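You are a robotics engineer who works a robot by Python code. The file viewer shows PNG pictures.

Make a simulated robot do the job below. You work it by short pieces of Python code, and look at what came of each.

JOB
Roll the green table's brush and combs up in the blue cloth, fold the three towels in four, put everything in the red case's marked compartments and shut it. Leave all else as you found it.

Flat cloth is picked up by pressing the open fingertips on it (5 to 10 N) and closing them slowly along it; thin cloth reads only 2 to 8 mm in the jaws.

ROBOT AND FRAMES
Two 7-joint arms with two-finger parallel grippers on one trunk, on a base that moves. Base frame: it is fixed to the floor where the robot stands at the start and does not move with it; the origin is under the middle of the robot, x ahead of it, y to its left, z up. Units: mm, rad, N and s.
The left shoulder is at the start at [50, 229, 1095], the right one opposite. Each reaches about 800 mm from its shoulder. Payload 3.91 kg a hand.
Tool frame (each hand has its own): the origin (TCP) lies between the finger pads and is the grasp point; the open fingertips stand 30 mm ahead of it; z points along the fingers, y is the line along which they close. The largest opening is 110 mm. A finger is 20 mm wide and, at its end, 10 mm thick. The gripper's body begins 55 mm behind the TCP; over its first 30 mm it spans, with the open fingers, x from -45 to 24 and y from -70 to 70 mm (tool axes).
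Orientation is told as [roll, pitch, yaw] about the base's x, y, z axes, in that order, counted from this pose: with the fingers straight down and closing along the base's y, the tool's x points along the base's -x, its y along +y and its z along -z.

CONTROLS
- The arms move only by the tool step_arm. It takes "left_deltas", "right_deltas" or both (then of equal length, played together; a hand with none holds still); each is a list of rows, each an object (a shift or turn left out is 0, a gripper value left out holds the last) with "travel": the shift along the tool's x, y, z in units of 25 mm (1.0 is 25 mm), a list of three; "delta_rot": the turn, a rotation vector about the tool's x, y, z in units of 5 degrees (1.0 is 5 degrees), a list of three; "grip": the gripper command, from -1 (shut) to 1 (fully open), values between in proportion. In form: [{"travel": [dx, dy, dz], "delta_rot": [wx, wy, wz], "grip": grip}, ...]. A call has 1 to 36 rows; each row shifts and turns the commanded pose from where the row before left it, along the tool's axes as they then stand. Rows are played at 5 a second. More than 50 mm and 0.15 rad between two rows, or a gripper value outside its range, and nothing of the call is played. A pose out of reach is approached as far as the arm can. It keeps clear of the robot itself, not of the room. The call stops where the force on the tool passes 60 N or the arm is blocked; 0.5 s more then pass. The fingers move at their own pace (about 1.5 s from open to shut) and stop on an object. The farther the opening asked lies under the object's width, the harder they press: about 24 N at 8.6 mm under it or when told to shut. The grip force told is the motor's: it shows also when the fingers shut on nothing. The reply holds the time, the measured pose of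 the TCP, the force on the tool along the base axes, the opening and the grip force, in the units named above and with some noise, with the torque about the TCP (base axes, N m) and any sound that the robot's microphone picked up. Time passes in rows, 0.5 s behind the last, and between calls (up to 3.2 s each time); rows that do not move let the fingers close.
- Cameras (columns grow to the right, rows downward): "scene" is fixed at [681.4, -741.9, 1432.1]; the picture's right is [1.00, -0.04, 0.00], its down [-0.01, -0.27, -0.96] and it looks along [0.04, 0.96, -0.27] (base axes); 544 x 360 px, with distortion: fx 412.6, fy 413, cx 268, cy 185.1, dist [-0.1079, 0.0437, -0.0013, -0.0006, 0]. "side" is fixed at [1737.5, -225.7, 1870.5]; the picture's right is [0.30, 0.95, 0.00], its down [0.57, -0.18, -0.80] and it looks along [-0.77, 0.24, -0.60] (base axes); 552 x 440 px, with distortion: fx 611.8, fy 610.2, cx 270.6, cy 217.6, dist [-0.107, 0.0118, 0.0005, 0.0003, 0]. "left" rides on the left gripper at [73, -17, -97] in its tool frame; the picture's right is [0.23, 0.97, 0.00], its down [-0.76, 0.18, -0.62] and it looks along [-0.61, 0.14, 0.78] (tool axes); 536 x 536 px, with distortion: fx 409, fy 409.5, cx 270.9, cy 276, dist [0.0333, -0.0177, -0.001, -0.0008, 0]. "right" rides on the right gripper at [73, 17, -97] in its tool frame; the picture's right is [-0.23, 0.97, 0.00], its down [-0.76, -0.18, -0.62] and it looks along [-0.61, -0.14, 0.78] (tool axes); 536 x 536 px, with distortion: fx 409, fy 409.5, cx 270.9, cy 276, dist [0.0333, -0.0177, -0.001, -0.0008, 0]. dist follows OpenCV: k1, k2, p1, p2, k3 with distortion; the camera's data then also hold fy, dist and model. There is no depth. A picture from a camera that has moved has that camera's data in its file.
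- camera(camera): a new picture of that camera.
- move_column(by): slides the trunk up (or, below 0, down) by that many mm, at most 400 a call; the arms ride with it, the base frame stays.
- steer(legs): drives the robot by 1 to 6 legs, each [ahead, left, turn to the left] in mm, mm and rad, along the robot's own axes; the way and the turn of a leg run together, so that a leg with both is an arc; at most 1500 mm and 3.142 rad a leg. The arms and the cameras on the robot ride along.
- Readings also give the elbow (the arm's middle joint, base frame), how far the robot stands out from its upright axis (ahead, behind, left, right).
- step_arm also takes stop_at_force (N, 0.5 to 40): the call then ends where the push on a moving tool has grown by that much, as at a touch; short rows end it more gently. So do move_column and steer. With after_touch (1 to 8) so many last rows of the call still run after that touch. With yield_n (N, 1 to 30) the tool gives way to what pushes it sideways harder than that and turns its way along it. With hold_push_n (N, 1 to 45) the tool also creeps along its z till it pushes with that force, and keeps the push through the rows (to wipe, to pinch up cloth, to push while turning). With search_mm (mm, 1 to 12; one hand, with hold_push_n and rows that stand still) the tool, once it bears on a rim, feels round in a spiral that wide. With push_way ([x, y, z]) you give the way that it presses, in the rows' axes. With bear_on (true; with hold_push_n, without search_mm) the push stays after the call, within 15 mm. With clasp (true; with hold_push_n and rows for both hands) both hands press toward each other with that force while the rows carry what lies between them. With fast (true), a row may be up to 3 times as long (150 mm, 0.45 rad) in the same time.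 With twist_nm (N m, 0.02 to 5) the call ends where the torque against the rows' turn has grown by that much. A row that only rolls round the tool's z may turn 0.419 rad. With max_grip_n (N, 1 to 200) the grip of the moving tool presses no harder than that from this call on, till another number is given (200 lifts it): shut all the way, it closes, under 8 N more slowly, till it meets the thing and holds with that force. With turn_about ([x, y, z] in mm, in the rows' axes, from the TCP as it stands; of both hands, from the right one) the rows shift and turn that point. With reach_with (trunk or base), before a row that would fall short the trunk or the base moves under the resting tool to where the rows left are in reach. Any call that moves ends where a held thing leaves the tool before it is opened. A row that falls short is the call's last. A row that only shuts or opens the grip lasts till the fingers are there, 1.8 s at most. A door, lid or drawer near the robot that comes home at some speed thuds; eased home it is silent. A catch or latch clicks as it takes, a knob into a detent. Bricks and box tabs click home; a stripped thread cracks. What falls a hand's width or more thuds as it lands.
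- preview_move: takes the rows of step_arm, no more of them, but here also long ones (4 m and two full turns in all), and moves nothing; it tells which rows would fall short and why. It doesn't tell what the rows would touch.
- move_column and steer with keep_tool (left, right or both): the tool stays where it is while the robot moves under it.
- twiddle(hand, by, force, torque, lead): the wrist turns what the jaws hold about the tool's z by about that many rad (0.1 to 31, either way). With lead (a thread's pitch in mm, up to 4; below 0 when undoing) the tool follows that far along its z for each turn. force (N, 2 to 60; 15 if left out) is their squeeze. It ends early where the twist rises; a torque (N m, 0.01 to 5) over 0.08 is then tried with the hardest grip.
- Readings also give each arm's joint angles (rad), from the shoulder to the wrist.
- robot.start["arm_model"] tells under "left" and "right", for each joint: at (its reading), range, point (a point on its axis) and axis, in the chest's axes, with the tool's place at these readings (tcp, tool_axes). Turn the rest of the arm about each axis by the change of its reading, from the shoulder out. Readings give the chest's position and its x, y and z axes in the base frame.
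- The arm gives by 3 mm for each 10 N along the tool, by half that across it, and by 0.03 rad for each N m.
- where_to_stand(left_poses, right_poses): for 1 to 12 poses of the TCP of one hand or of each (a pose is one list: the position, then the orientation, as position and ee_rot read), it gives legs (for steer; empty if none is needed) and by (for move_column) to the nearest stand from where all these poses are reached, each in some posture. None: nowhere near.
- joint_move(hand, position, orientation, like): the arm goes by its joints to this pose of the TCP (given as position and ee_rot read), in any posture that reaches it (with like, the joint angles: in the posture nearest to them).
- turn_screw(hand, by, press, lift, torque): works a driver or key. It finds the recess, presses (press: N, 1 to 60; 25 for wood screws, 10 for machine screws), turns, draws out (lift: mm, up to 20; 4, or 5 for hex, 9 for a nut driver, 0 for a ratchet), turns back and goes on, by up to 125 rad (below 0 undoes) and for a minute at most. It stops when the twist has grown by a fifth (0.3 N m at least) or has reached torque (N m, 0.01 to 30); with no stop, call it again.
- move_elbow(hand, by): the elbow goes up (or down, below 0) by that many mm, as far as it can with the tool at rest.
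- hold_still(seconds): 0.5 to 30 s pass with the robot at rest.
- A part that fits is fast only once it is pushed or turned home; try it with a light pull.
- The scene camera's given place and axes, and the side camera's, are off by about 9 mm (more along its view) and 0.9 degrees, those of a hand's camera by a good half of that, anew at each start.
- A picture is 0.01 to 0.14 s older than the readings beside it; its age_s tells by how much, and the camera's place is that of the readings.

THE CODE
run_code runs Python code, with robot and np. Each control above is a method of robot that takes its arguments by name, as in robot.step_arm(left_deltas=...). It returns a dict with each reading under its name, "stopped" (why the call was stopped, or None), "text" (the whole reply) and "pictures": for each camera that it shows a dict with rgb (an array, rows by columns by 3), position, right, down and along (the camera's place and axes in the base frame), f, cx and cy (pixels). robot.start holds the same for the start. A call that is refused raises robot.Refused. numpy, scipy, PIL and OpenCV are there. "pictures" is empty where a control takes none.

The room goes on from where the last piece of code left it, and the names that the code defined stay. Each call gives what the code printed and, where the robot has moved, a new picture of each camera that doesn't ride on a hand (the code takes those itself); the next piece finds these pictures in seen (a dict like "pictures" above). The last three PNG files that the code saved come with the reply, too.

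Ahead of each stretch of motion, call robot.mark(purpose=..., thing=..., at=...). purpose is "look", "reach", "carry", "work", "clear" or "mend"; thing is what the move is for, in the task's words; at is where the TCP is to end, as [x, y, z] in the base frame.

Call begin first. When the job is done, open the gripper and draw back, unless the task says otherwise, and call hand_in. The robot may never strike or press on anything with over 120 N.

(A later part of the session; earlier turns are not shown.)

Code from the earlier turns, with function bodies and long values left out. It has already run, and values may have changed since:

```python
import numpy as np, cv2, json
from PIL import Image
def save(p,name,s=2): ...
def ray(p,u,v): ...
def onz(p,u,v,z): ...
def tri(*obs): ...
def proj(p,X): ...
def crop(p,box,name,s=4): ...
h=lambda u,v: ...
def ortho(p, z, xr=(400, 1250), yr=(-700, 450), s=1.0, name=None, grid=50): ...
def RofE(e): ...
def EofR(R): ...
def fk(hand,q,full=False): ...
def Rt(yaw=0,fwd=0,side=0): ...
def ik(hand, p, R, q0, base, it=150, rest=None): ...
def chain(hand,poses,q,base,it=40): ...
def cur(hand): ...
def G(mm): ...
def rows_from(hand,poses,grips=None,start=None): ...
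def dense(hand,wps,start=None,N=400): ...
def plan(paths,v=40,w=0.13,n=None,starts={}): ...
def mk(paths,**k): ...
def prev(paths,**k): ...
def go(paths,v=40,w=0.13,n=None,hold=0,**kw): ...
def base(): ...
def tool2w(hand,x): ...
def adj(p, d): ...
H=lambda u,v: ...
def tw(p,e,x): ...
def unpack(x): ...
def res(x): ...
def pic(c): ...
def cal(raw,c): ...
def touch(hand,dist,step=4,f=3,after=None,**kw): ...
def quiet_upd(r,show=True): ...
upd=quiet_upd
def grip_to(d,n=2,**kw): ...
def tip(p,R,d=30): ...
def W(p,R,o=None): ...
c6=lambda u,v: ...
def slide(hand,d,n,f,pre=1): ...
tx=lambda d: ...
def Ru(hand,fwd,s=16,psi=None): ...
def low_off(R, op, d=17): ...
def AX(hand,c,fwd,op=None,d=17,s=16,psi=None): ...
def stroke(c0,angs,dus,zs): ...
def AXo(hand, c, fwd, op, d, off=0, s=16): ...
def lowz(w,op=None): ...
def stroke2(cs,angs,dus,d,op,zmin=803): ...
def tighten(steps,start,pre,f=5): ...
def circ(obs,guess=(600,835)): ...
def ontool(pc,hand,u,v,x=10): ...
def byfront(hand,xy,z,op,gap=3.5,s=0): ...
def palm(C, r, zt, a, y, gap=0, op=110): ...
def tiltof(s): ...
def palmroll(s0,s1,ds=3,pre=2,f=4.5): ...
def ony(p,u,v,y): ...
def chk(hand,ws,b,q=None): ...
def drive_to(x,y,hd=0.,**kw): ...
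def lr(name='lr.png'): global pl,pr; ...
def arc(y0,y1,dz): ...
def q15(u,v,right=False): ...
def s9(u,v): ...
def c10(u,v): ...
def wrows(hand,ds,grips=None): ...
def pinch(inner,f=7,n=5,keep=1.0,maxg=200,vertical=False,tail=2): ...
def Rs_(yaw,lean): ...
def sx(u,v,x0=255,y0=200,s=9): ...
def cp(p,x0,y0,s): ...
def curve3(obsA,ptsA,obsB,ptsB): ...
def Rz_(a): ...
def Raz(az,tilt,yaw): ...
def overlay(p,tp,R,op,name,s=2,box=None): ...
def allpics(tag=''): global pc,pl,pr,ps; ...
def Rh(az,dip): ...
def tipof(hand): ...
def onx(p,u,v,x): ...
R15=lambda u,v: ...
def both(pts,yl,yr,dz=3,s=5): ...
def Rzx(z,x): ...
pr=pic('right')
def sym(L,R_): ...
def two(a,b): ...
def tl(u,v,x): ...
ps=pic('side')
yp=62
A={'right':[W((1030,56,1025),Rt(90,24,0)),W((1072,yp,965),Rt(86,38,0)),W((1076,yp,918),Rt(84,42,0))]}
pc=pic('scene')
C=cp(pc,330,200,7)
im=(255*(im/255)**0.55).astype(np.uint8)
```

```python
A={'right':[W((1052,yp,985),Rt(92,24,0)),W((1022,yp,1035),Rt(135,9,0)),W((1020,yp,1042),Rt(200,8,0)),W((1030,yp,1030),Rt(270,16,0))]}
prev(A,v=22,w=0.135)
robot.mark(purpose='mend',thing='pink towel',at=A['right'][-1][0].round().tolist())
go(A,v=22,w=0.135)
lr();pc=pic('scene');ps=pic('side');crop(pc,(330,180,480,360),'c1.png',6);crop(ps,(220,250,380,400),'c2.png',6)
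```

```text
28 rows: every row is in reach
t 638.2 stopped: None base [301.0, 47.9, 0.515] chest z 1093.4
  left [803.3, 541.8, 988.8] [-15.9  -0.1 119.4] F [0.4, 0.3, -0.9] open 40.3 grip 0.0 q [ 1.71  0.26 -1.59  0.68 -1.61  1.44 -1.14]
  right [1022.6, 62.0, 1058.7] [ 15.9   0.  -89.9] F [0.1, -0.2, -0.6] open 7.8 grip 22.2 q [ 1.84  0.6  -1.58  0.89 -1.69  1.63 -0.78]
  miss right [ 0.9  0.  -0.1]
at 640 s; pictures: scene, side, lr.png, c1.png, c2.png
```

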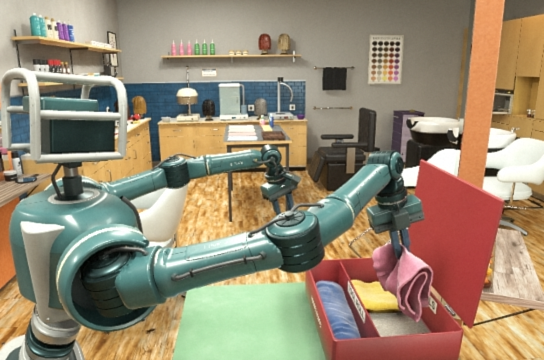

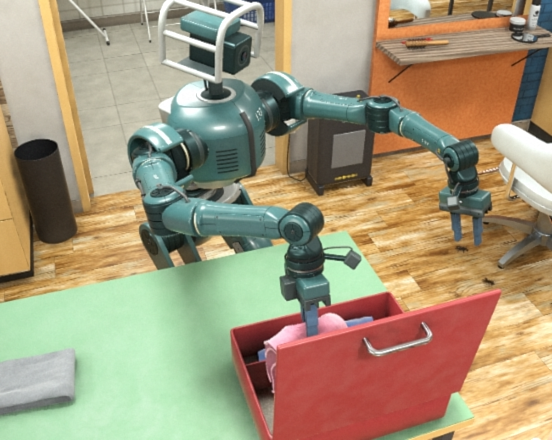

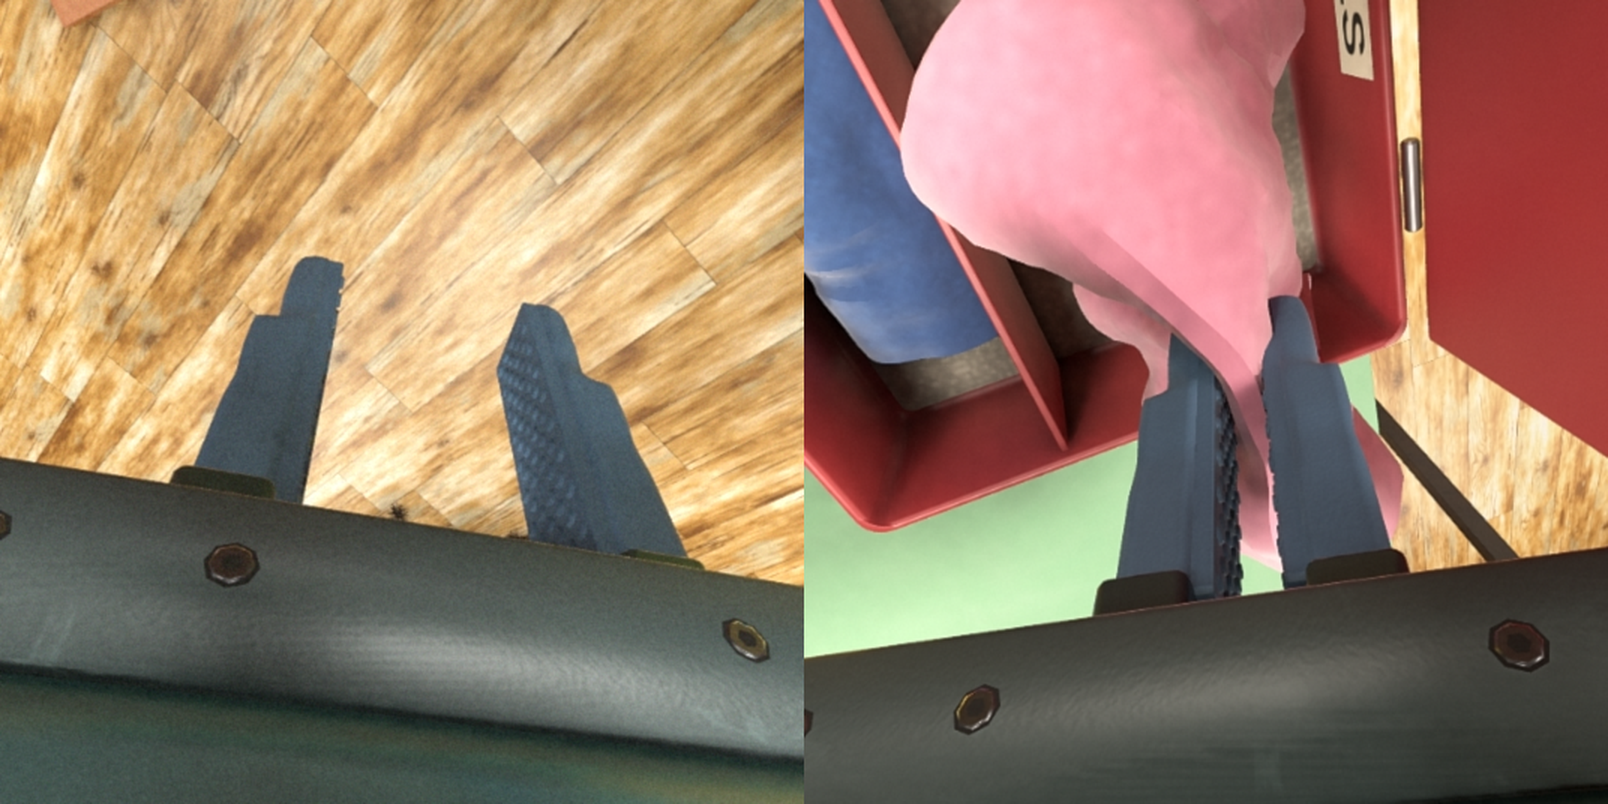

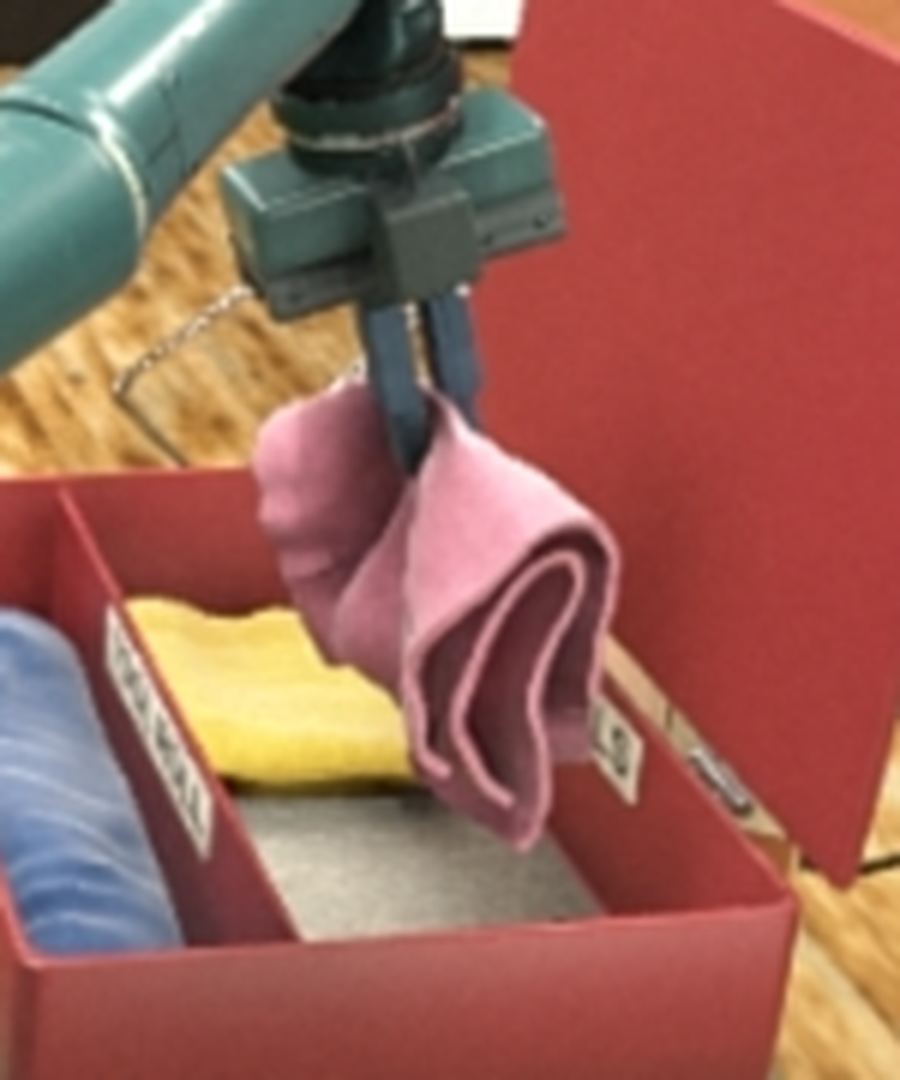

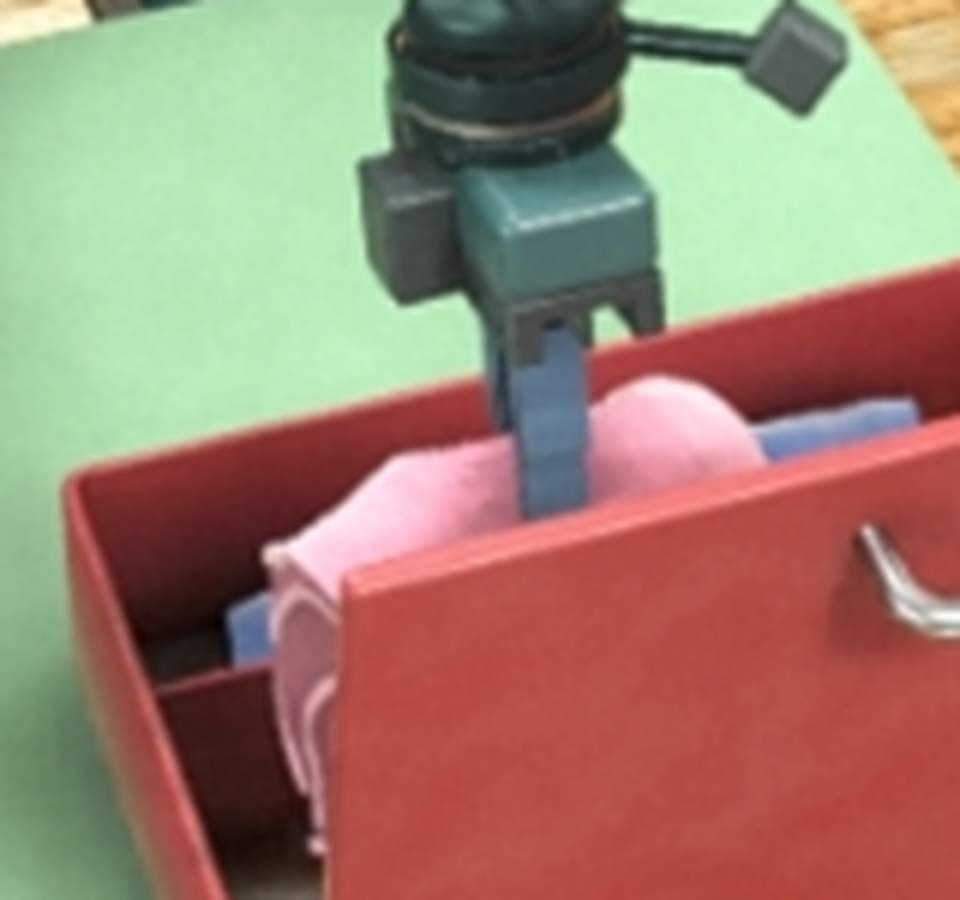

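```python
A={'right':[W((1058,yp+2,985),Rt(258,20,0)),W((1078,yp+3,945),Rt(250,22,0)),W((1078,yp+3,918),Rt(250,22,0))]}
prev(A,v=18,w=0.1)
robot.mark(purpose='carry',thing='pink towel',at=[998,65,868])
go(A,v=18,w=0.1)
lr();pc=pic('scene');crop(pc,(330,200,480,360),'c1.png',7)
```

```text
8 rows: every row is in reach
t 642.2 stopped: None base [301.0, 47.9, 0.515] chest z 1093.4
  left [803.3, 541.9, 988.8] [-15.9  -0.1 119.4] F [0.4, 0.4, -0.9] open 40.3 grip 0.1 q [ 1.71  0.26 -1.59  0.68 -1.61  1.44 -1.14]
  right [1066.9, 64.6, 946.7] [  20.9    7.6 -108.7] F [0.3, -0.5, -0.4] open 7.8 grip 22.4 q [ 1.64  0.59 -1.61  0.85 -1.8   1.33 -0.42]
  miss right [ 0.1 -0.4  0.9]
at 643 s; pictures: scene, side, lr.png, c1.png
```

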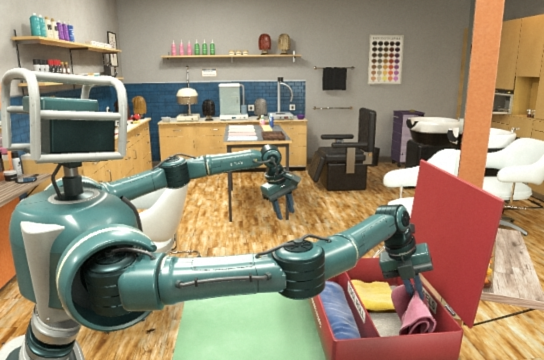

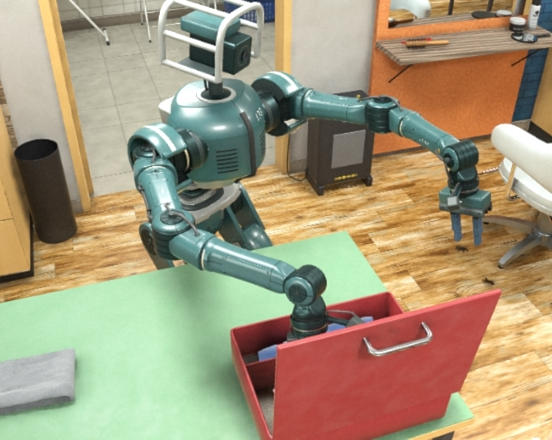

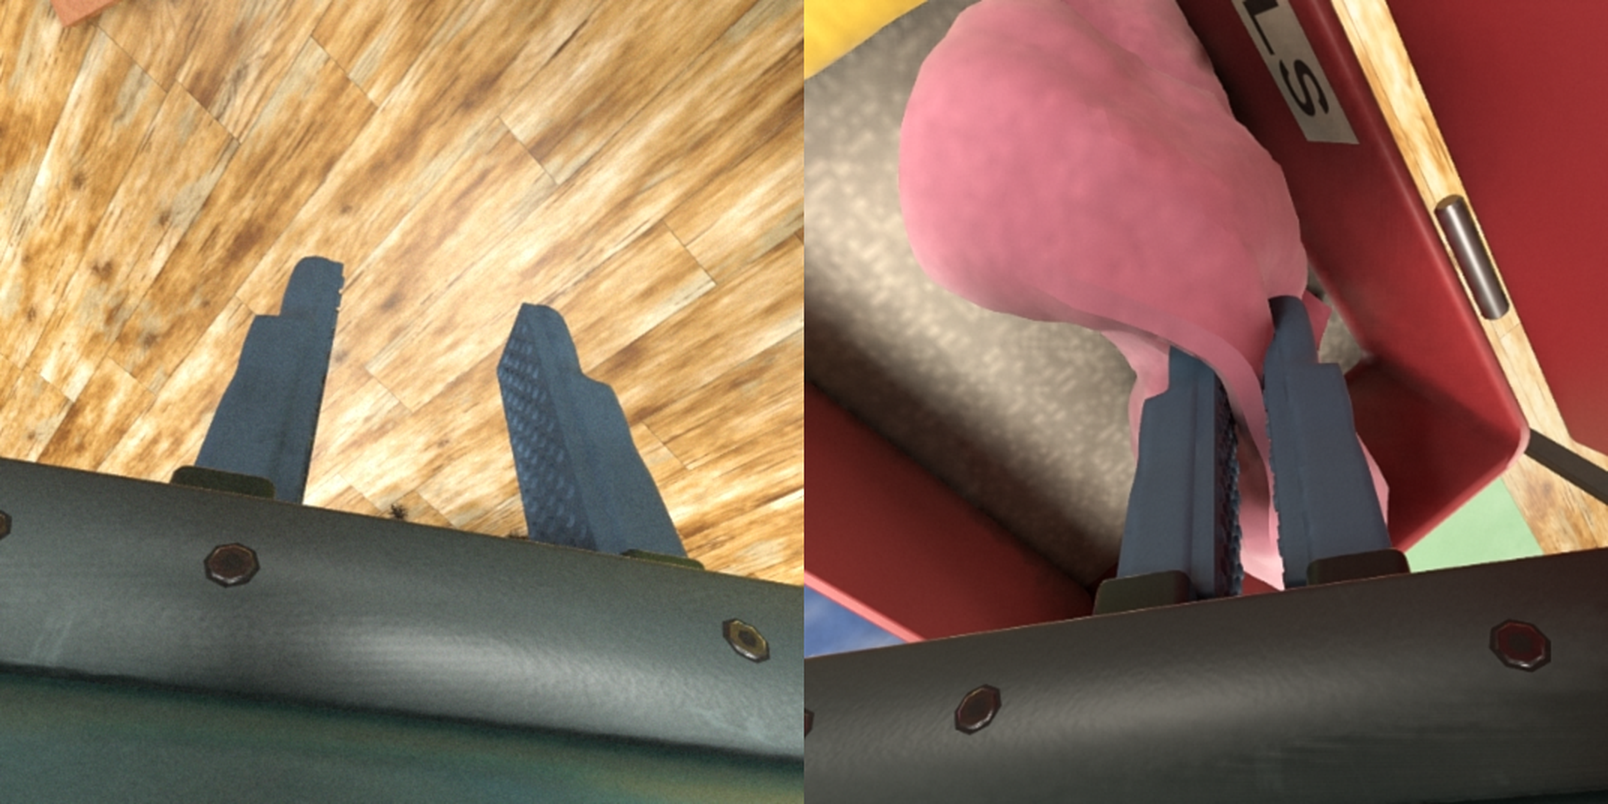

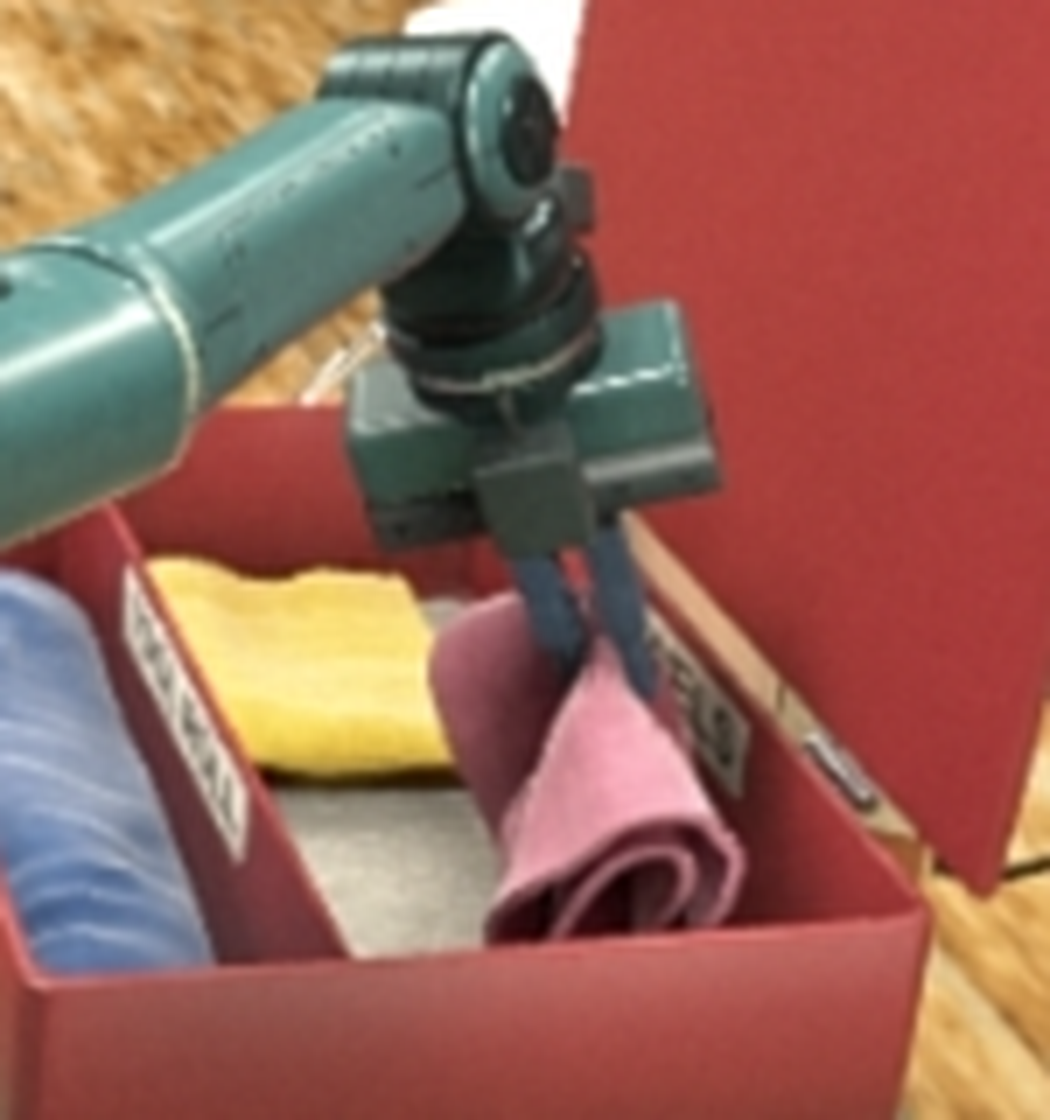

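```python
A={'right':[W((1050,yp+3,896),Rt(252,20,0)),W((1020,yp+3,864),Rt(256,14,0)),W((997,yp+3,839),Rt(260,8,0))]}
prev(A,v=12,w=0.08)
go(A,v=12,w=0.08)
lr();pc=pic('scene');crop(pc,(330,200,480,360),'c1.png',7)
```

```text
10 rows: every row is in reach
t 645.2 stopped: None base [301.0, 47.9, 0.515] chest z 1093.1
  left [803.2, 541.7, 988.9] [-15.9  -0.1 119.4] F [0.4, 0.4, -0.7] open 40.3 grip 0.0 q [ 1.71  0.26 -1.59  0.68 -1.61  1.44 -1.14]
  right [992.8, 64.8, 868.9] [   8.3    1.5 -100.2] F [0.5, 0.1, 0.2] open 7.8 grip 23.0 q [ 1.54  0.68 -1.65  1.07 -1.66  1.39 -0.47]
  miss right [-0.  -0.2  0.2]
at 645 s; pictures: scene, side, lr.png, c1.png
```

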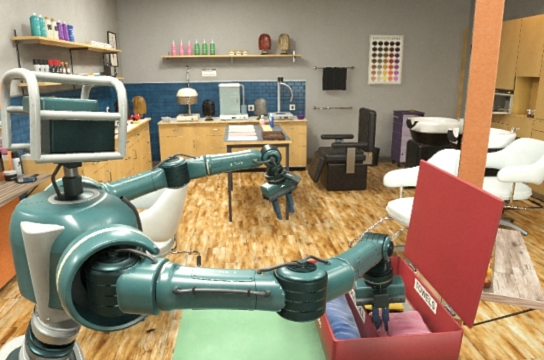

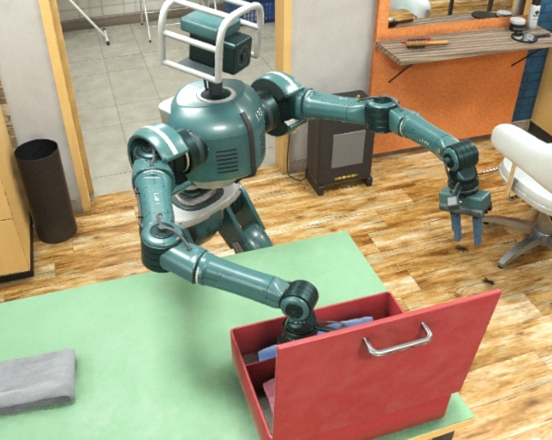

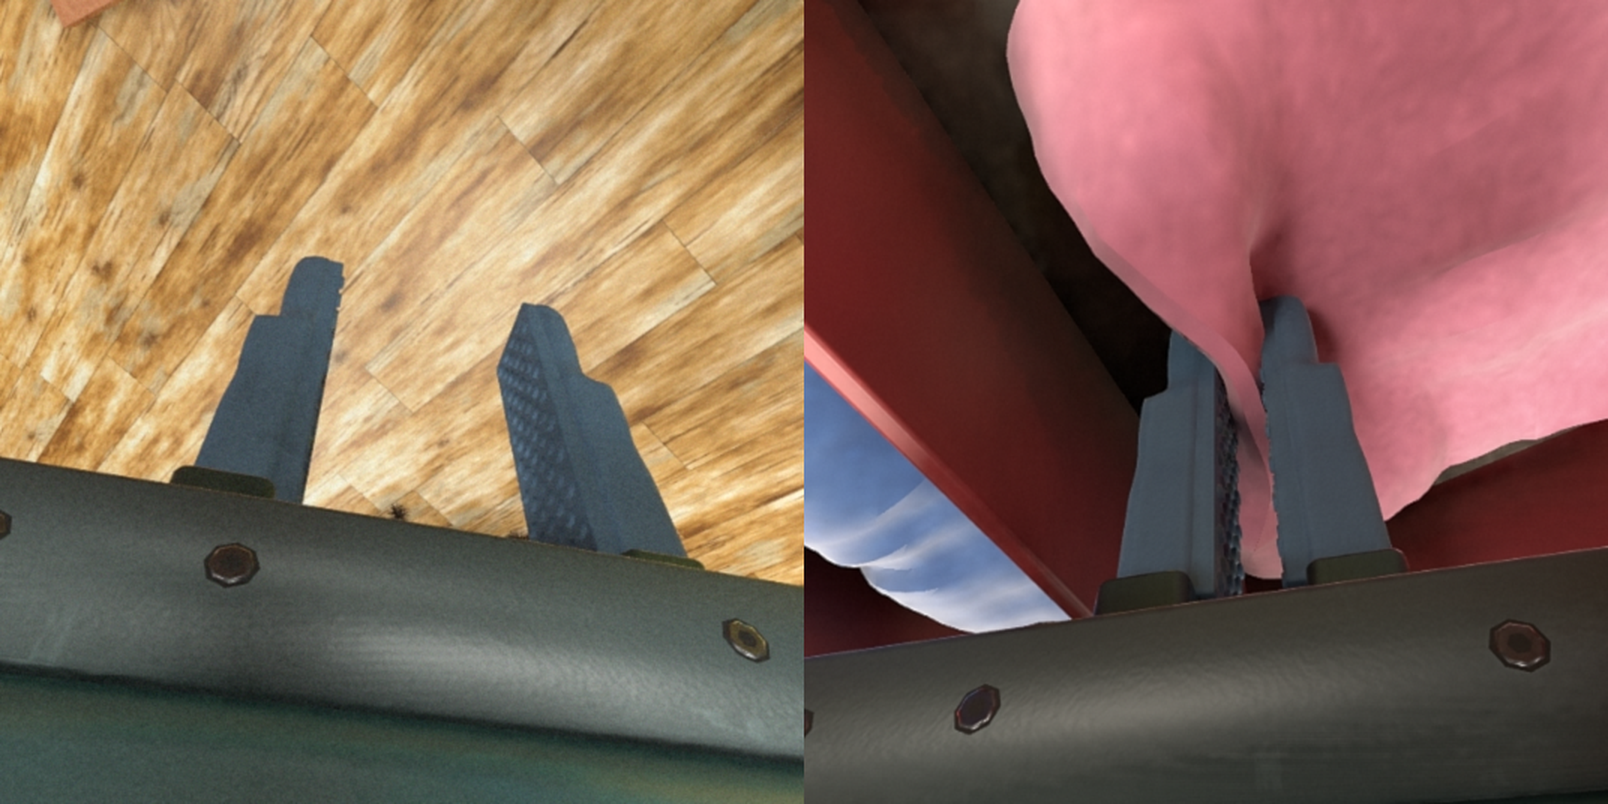

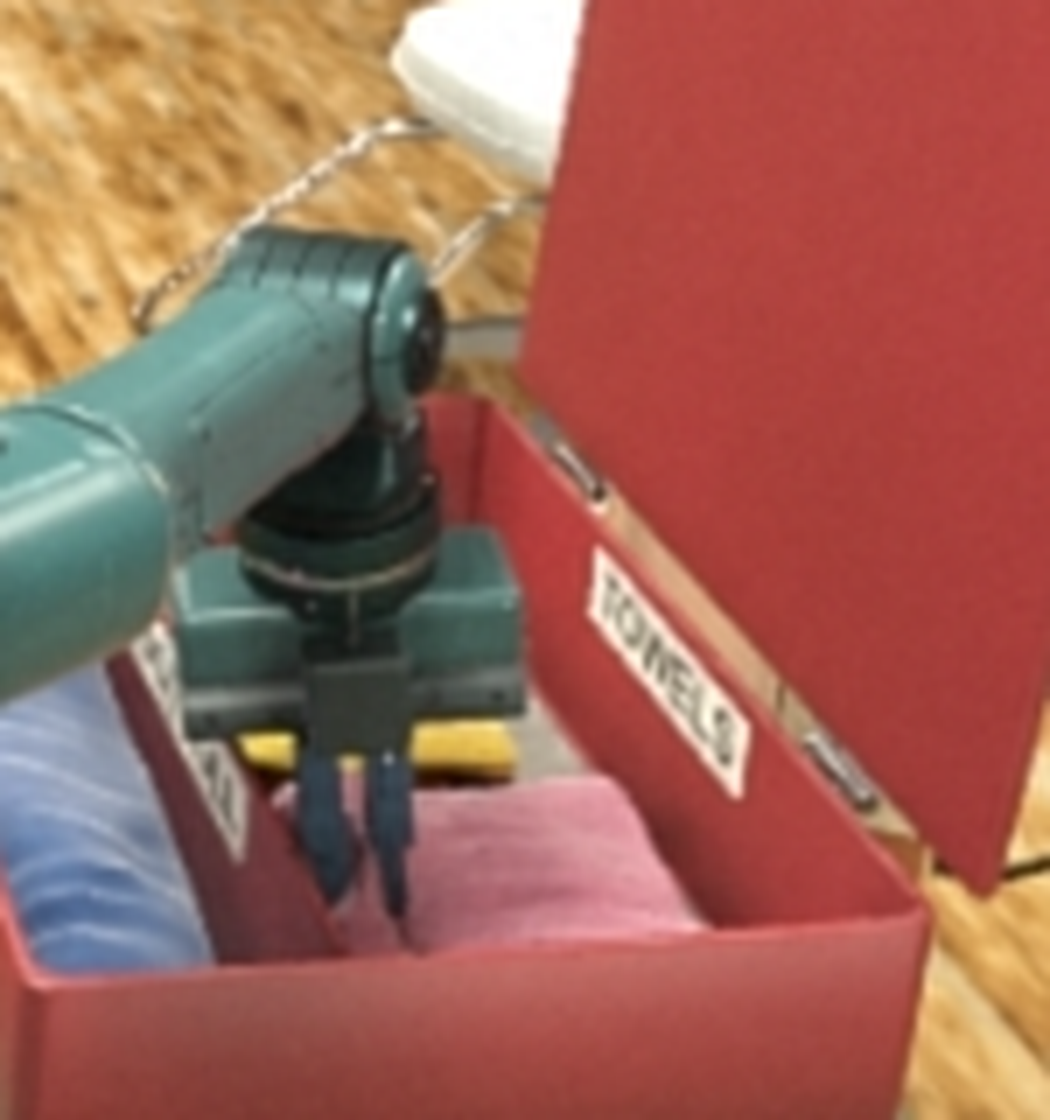

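```python
robot.mark(purpose='clear',thing='pink towel',at=[1000,85,1020])
upd(robot.step_arm(right_deltas=[{'grip':G(22)},{'grip':G(34)},{},{}]),False)
A={'right':[W((993,yp+3,880),Rt(260,8,0)),W((1005,yp+25,990),Rt(262,10,0),62)]}
go(A,v=18)
lr();pc=pic('scene');ps=pic('side');crop(pc,(330,200,480,360),'c1.png',7)
ortho(pr,830,(930,1160),(-70,190),4,'o1.png')
```

```text
t 649.2 stopped: None base [301.0, 47.9, 0.515] chest z 1093.1
  left [803.3, 541.8, 988.8] [-15.9  -0.1 119.4] F [0.1, 0.5, -0.6] open 40.3 grip 0.0 q [ 1.71  0.26 -1.59  0.68 -1.61  1.44 -1.14]
  right [998.9, 87.8, 1019.3] [ 10.    1.2 -97.8] F [0.3, -0.2, -0.5] open 62.4 grip 0.0 q [ 1.78  0.56 -1.59  0.92 -1.62  1.64 -0.57]
  miss right [-0.9  0.8 -0.2]
at 649 s; pictures: scene, side, lr.png, c1.png, o1.png
```

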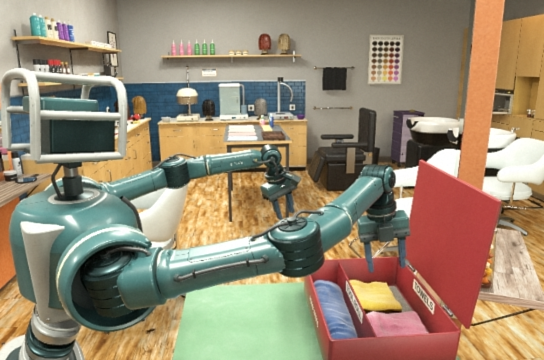

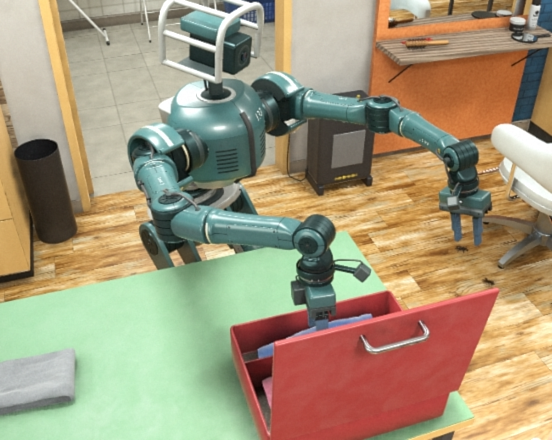

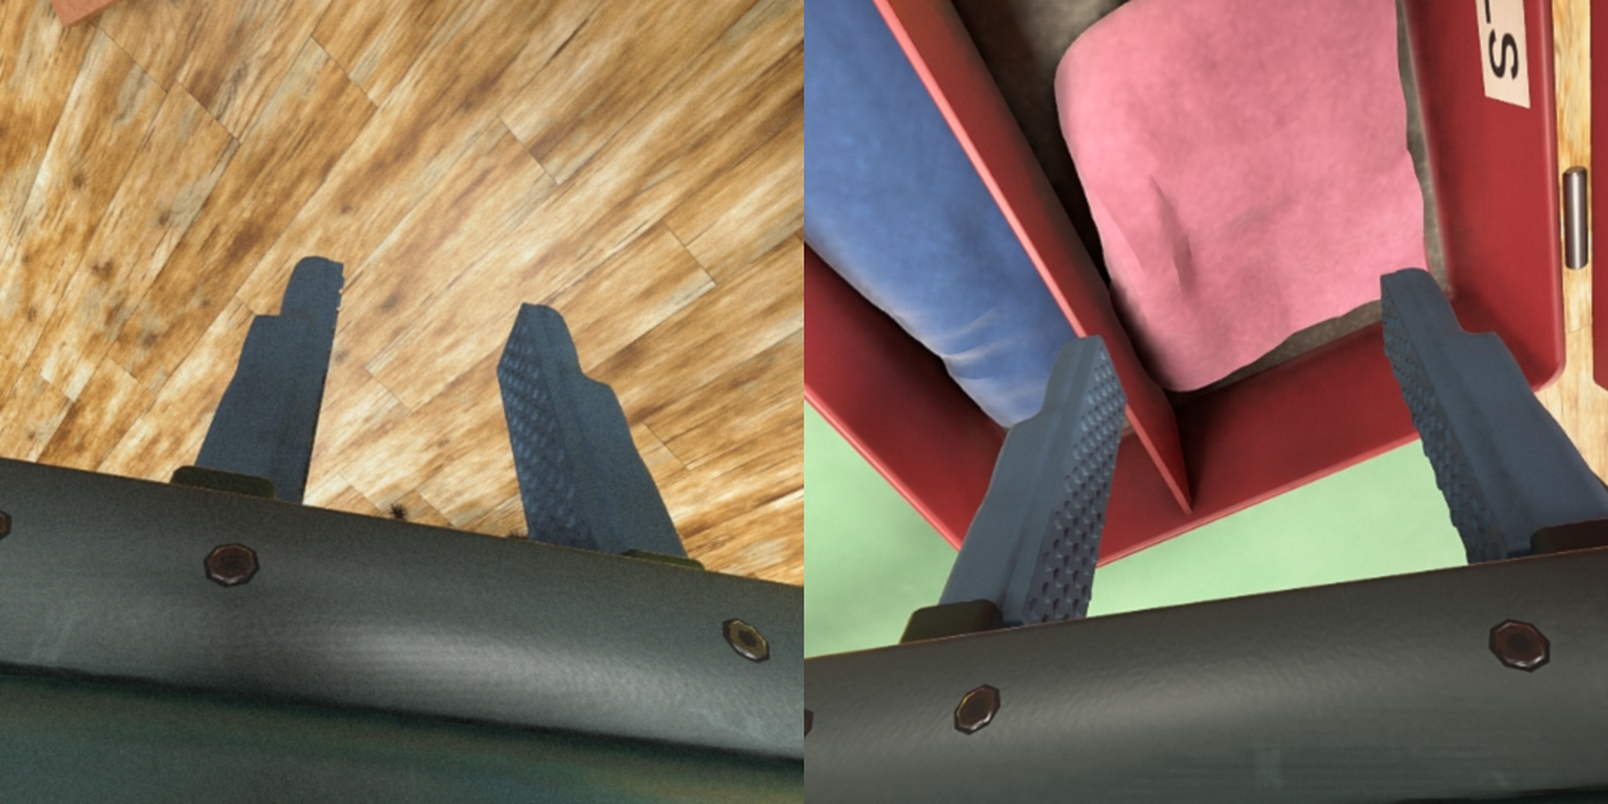

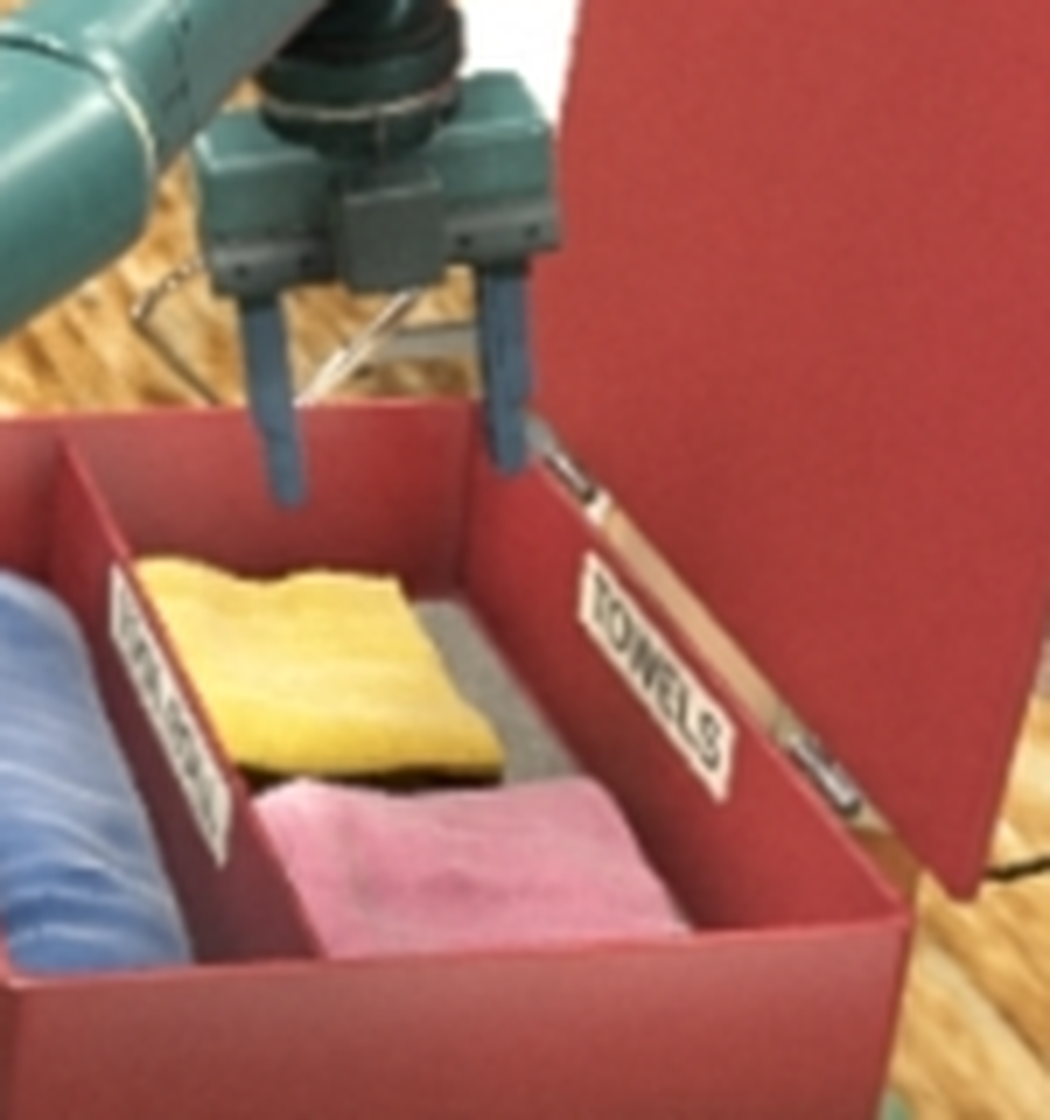

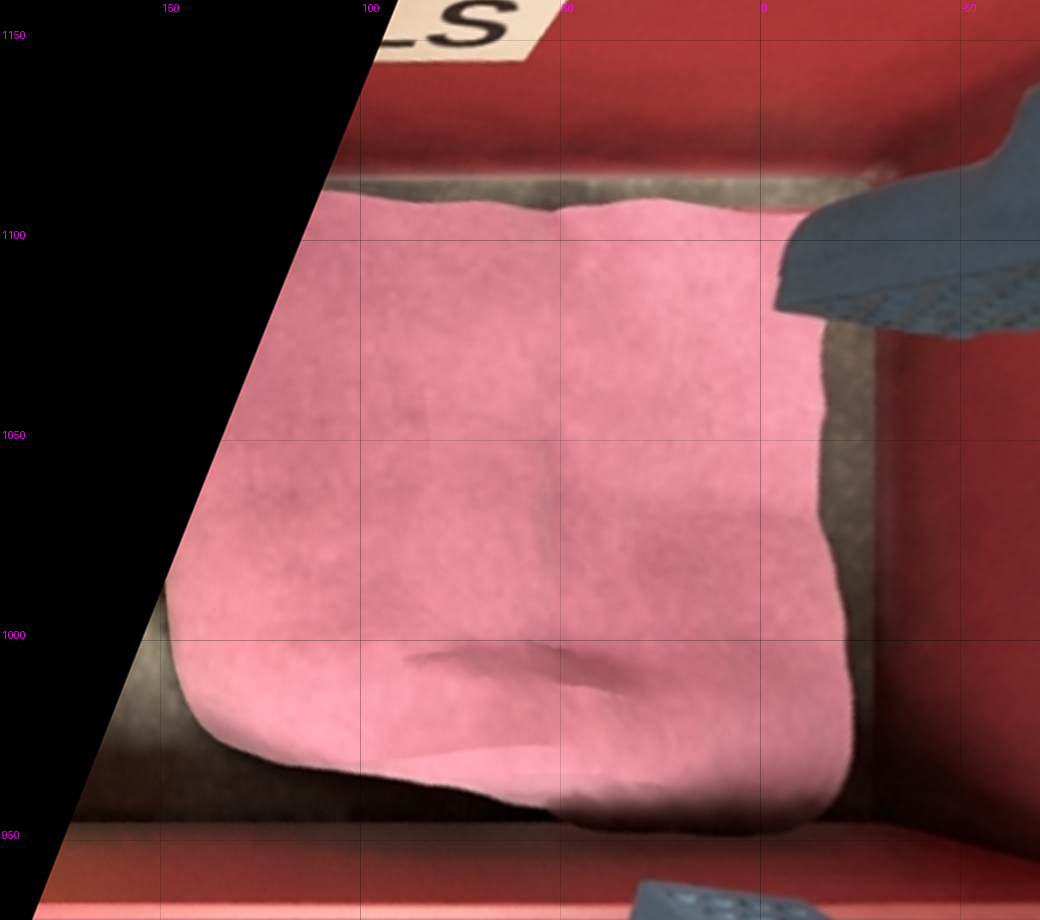

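```python
def avg(c,n=8):
    ims=[pic(c) for _ in range(n)];q=dict(ims[-1]);q['rgb']=np.mean([i['rgb'].astype(float) for i in ims],0).round().astype(np.uint8);return q
qr=avg('right');qc=avg('scene');qs=avg('side')
o=ortho(qr,830,(930,1160),(-70,190),4).astype(float)
g=cv2.GaussianBlur(o[:,:,1],(0,0),3);g=np.clip((g-95)/(175-95),0,1)
Image.fromarray((g*255).astype(np.uint8)).save('o1.png')
crop(qc,(350,295,440,345),'c1.png',12)
crop(qs,(235,345,300,430),'c2.png',12)
```

```text
at 649 s; pictures: o1.png, c1.png, c2.png
```

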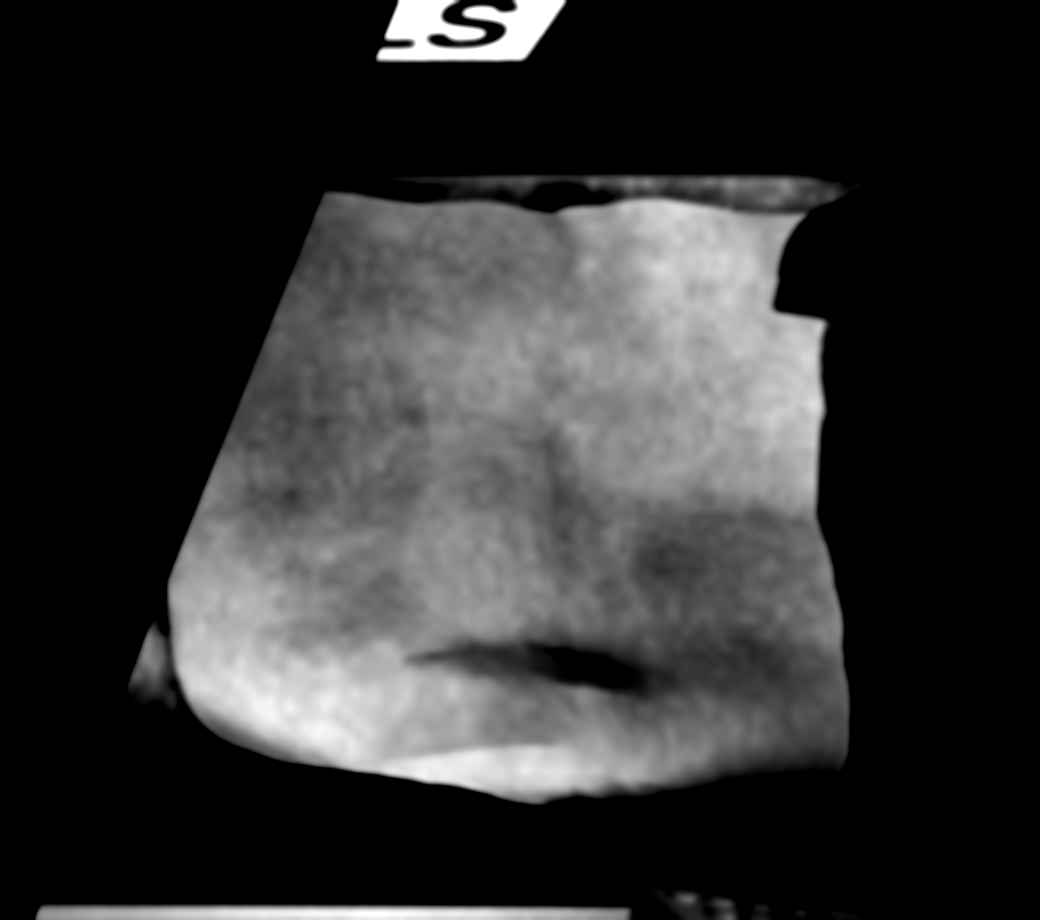

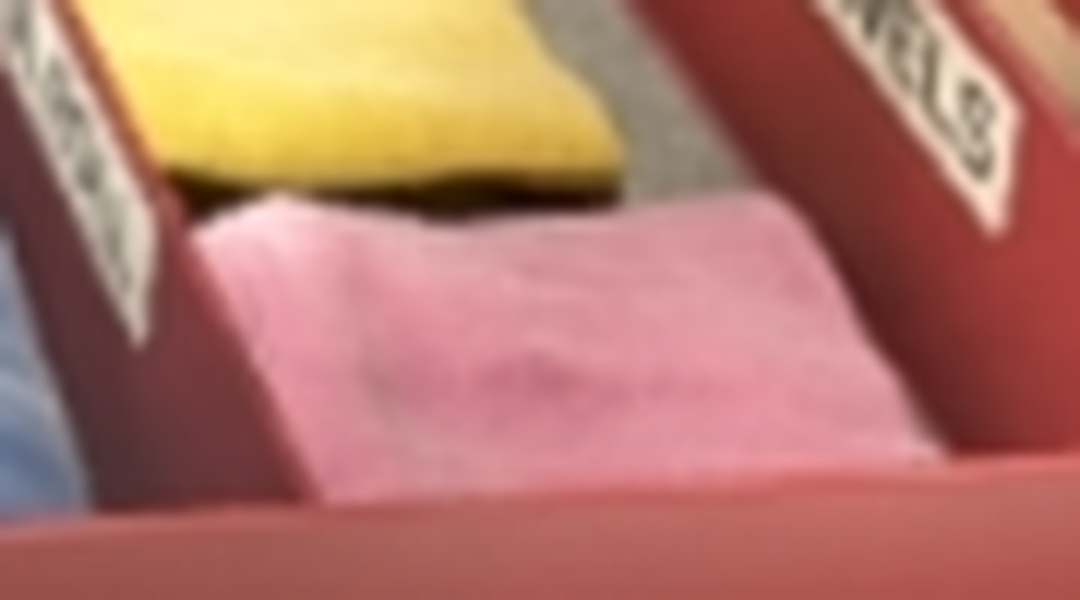

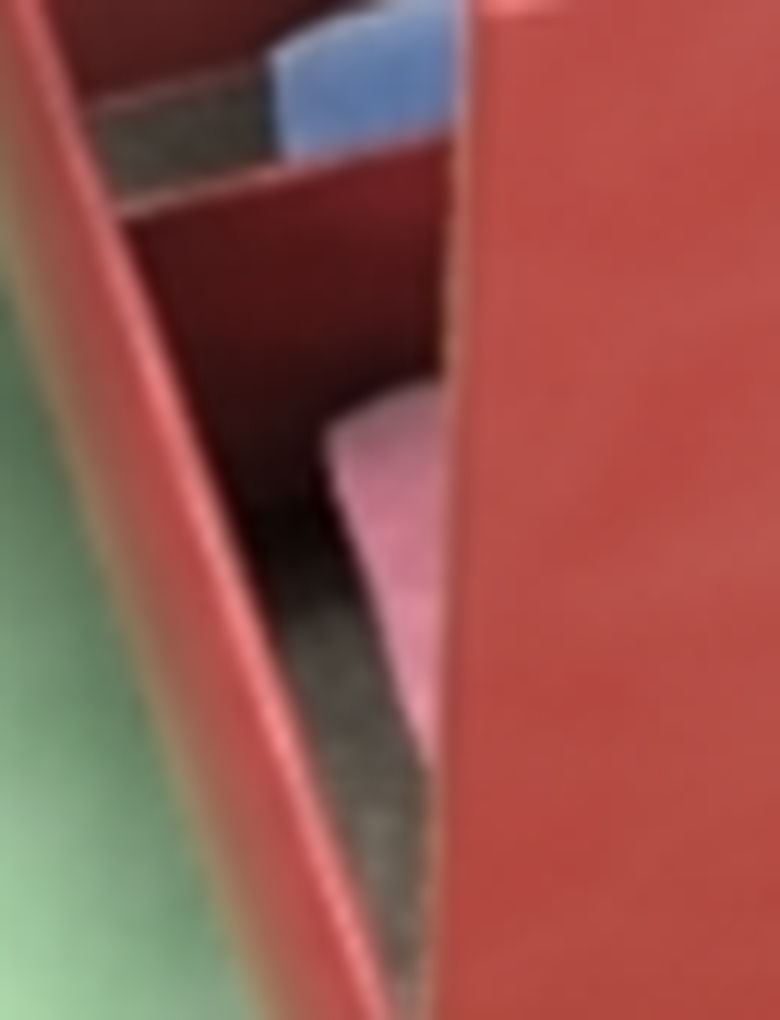

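```python
C=cp(qc,350,295,12)
hem=[(1397,3),(1403,80),(1410,150),(1423,210),(1424,262)]
nose=[(1057,85),(1075,170),(1100,240),(1115,305),(1140,365)]
side=[(1185,390),(1240,370),(1300,335),(1375,303)]
def match(obs,poly):
    o,d=ray(*obs);best=None
    P_=np.array([q15(u,v,1) for u,v in poly]);dense_=np.vstack([np.linspace(P_[i],P_[i+1],40) for i in range(len(P_)-1)])
    for z in np.arange(800,890,.5):
        X=o+d*(z-o[2])/d[2];e=np.linalg.norm(dense_-proj(qr,X)[0],axis=1).min()
        if best is None or e<best[0]: best=(e,X)
    return best[1].round(),round(best[0],1)
for uv in [(800,225),(835,290),(870,350),(910,405),(945,452)]: print('hem',match(C(*uv),hem))
S=cp(qs,235,345,12)
for uv in [(328,440),(360,560),(395,670),(428,770)]: print('side',match(S(*uv),side))
print('case check: rim corner',tri(R15(1560,378),cp(qc,330,200,7)(908,915)),'div/end wall',tri(R15(1190,512),S(120,215)))
print('near corner',tri(R15(1062,55),C(215,228)))
```

```text
hem (array([1102.,  113.,  842.]), np.float64(11.8))
hem (array([1110.,  109.,  828.]), np.float64(7.2))
hem (array([1118.,  106.,  815.]), np.float64(2.4))
hem (array([1114.,   77.,  822.]), np.float64(0.5))
hem (array([1109.,   51.,  829.]), np.float64(0.1))
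side (array([966., -14., 842.]), np.float64(0.9))
side (array([991., -15., 840.]), np.float64(0.4))
side (array([1013.,  -16.,  838.]), np.float64(0.3))
side (array([1031.,  -15.,  834.]), np.float64(0.2))
case check: rim corner (array([1127.9,  -46.7,  902.7]), [1.5, 1.5]) div/end wall (array([949.3, -44.7, 894.6]), [0.9, 0.9])
near corner (array([983.6, 142.3, 829.6]), [1.0, 1.0])
at 649 s; pictures: none, as the robot has not moved
```

```python
for uv in [(880,0),(1000,215),(1075,335),(1190,512)]: print('div top',onz(qr,*q15(*uv,1),895).round(1))
for uv in [(952,0),(1010,115),(1095,260)]: print('div base',onz(qr,*q15(*uv,1),807).round(1))
RQ=Rt(-90,-4,0)
A={'right':[W((1002,64,925),Rt(-90,0,0),60),W((1000,62,875),RQ,60),W((995,62,850),RQ,60),W((994,62,829),RQ,60)]}
prev(A,v=14)
robot.mark(purpose='mend',thing='pink towel',at=A['right'][-1][0].round().tolist())
go(A,v=14)
lr();pc=pic('scene');crop(pc,(330,200,480,360),'c1.png',7)
```

```text
div top [948.3 176.5 895. ]
div top [945.4 114.1 895. ]
div top [945.7  63.9 895. ]
div top [948.6 -45.1 895. ]
div base [951.2 173.1 807. ]
div base [949.5 129.9 807. ]
div base [952.1  57.3 807. ]
13 rows: every row is in reach
t 652.3 stopped: None base [301.0, 47.9, 0.515] chest z 1093.1
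  left [803.1, 541.8, 989.0] [-15.9  -0.1 119.4] F [0.0, 0.6, -0.8] open 40.3 grip 0.0 q [ 1.71  0.26 -1.59  0.68 -1.61  1.44 -1.14]
  right [996.3, 62.2, 859.6] [ -3.5  -0.1 -89.9] F [0.1, -0.2, 1.5] open 59.4 grip 0.1 q [ 1.5   0.54 -1.58  0.71 -1.54  1.54 -0.88]
  miss right [0.2 0.2 0.7]
at 652 s; pictures: scene, side, lr.png, c1.png
```

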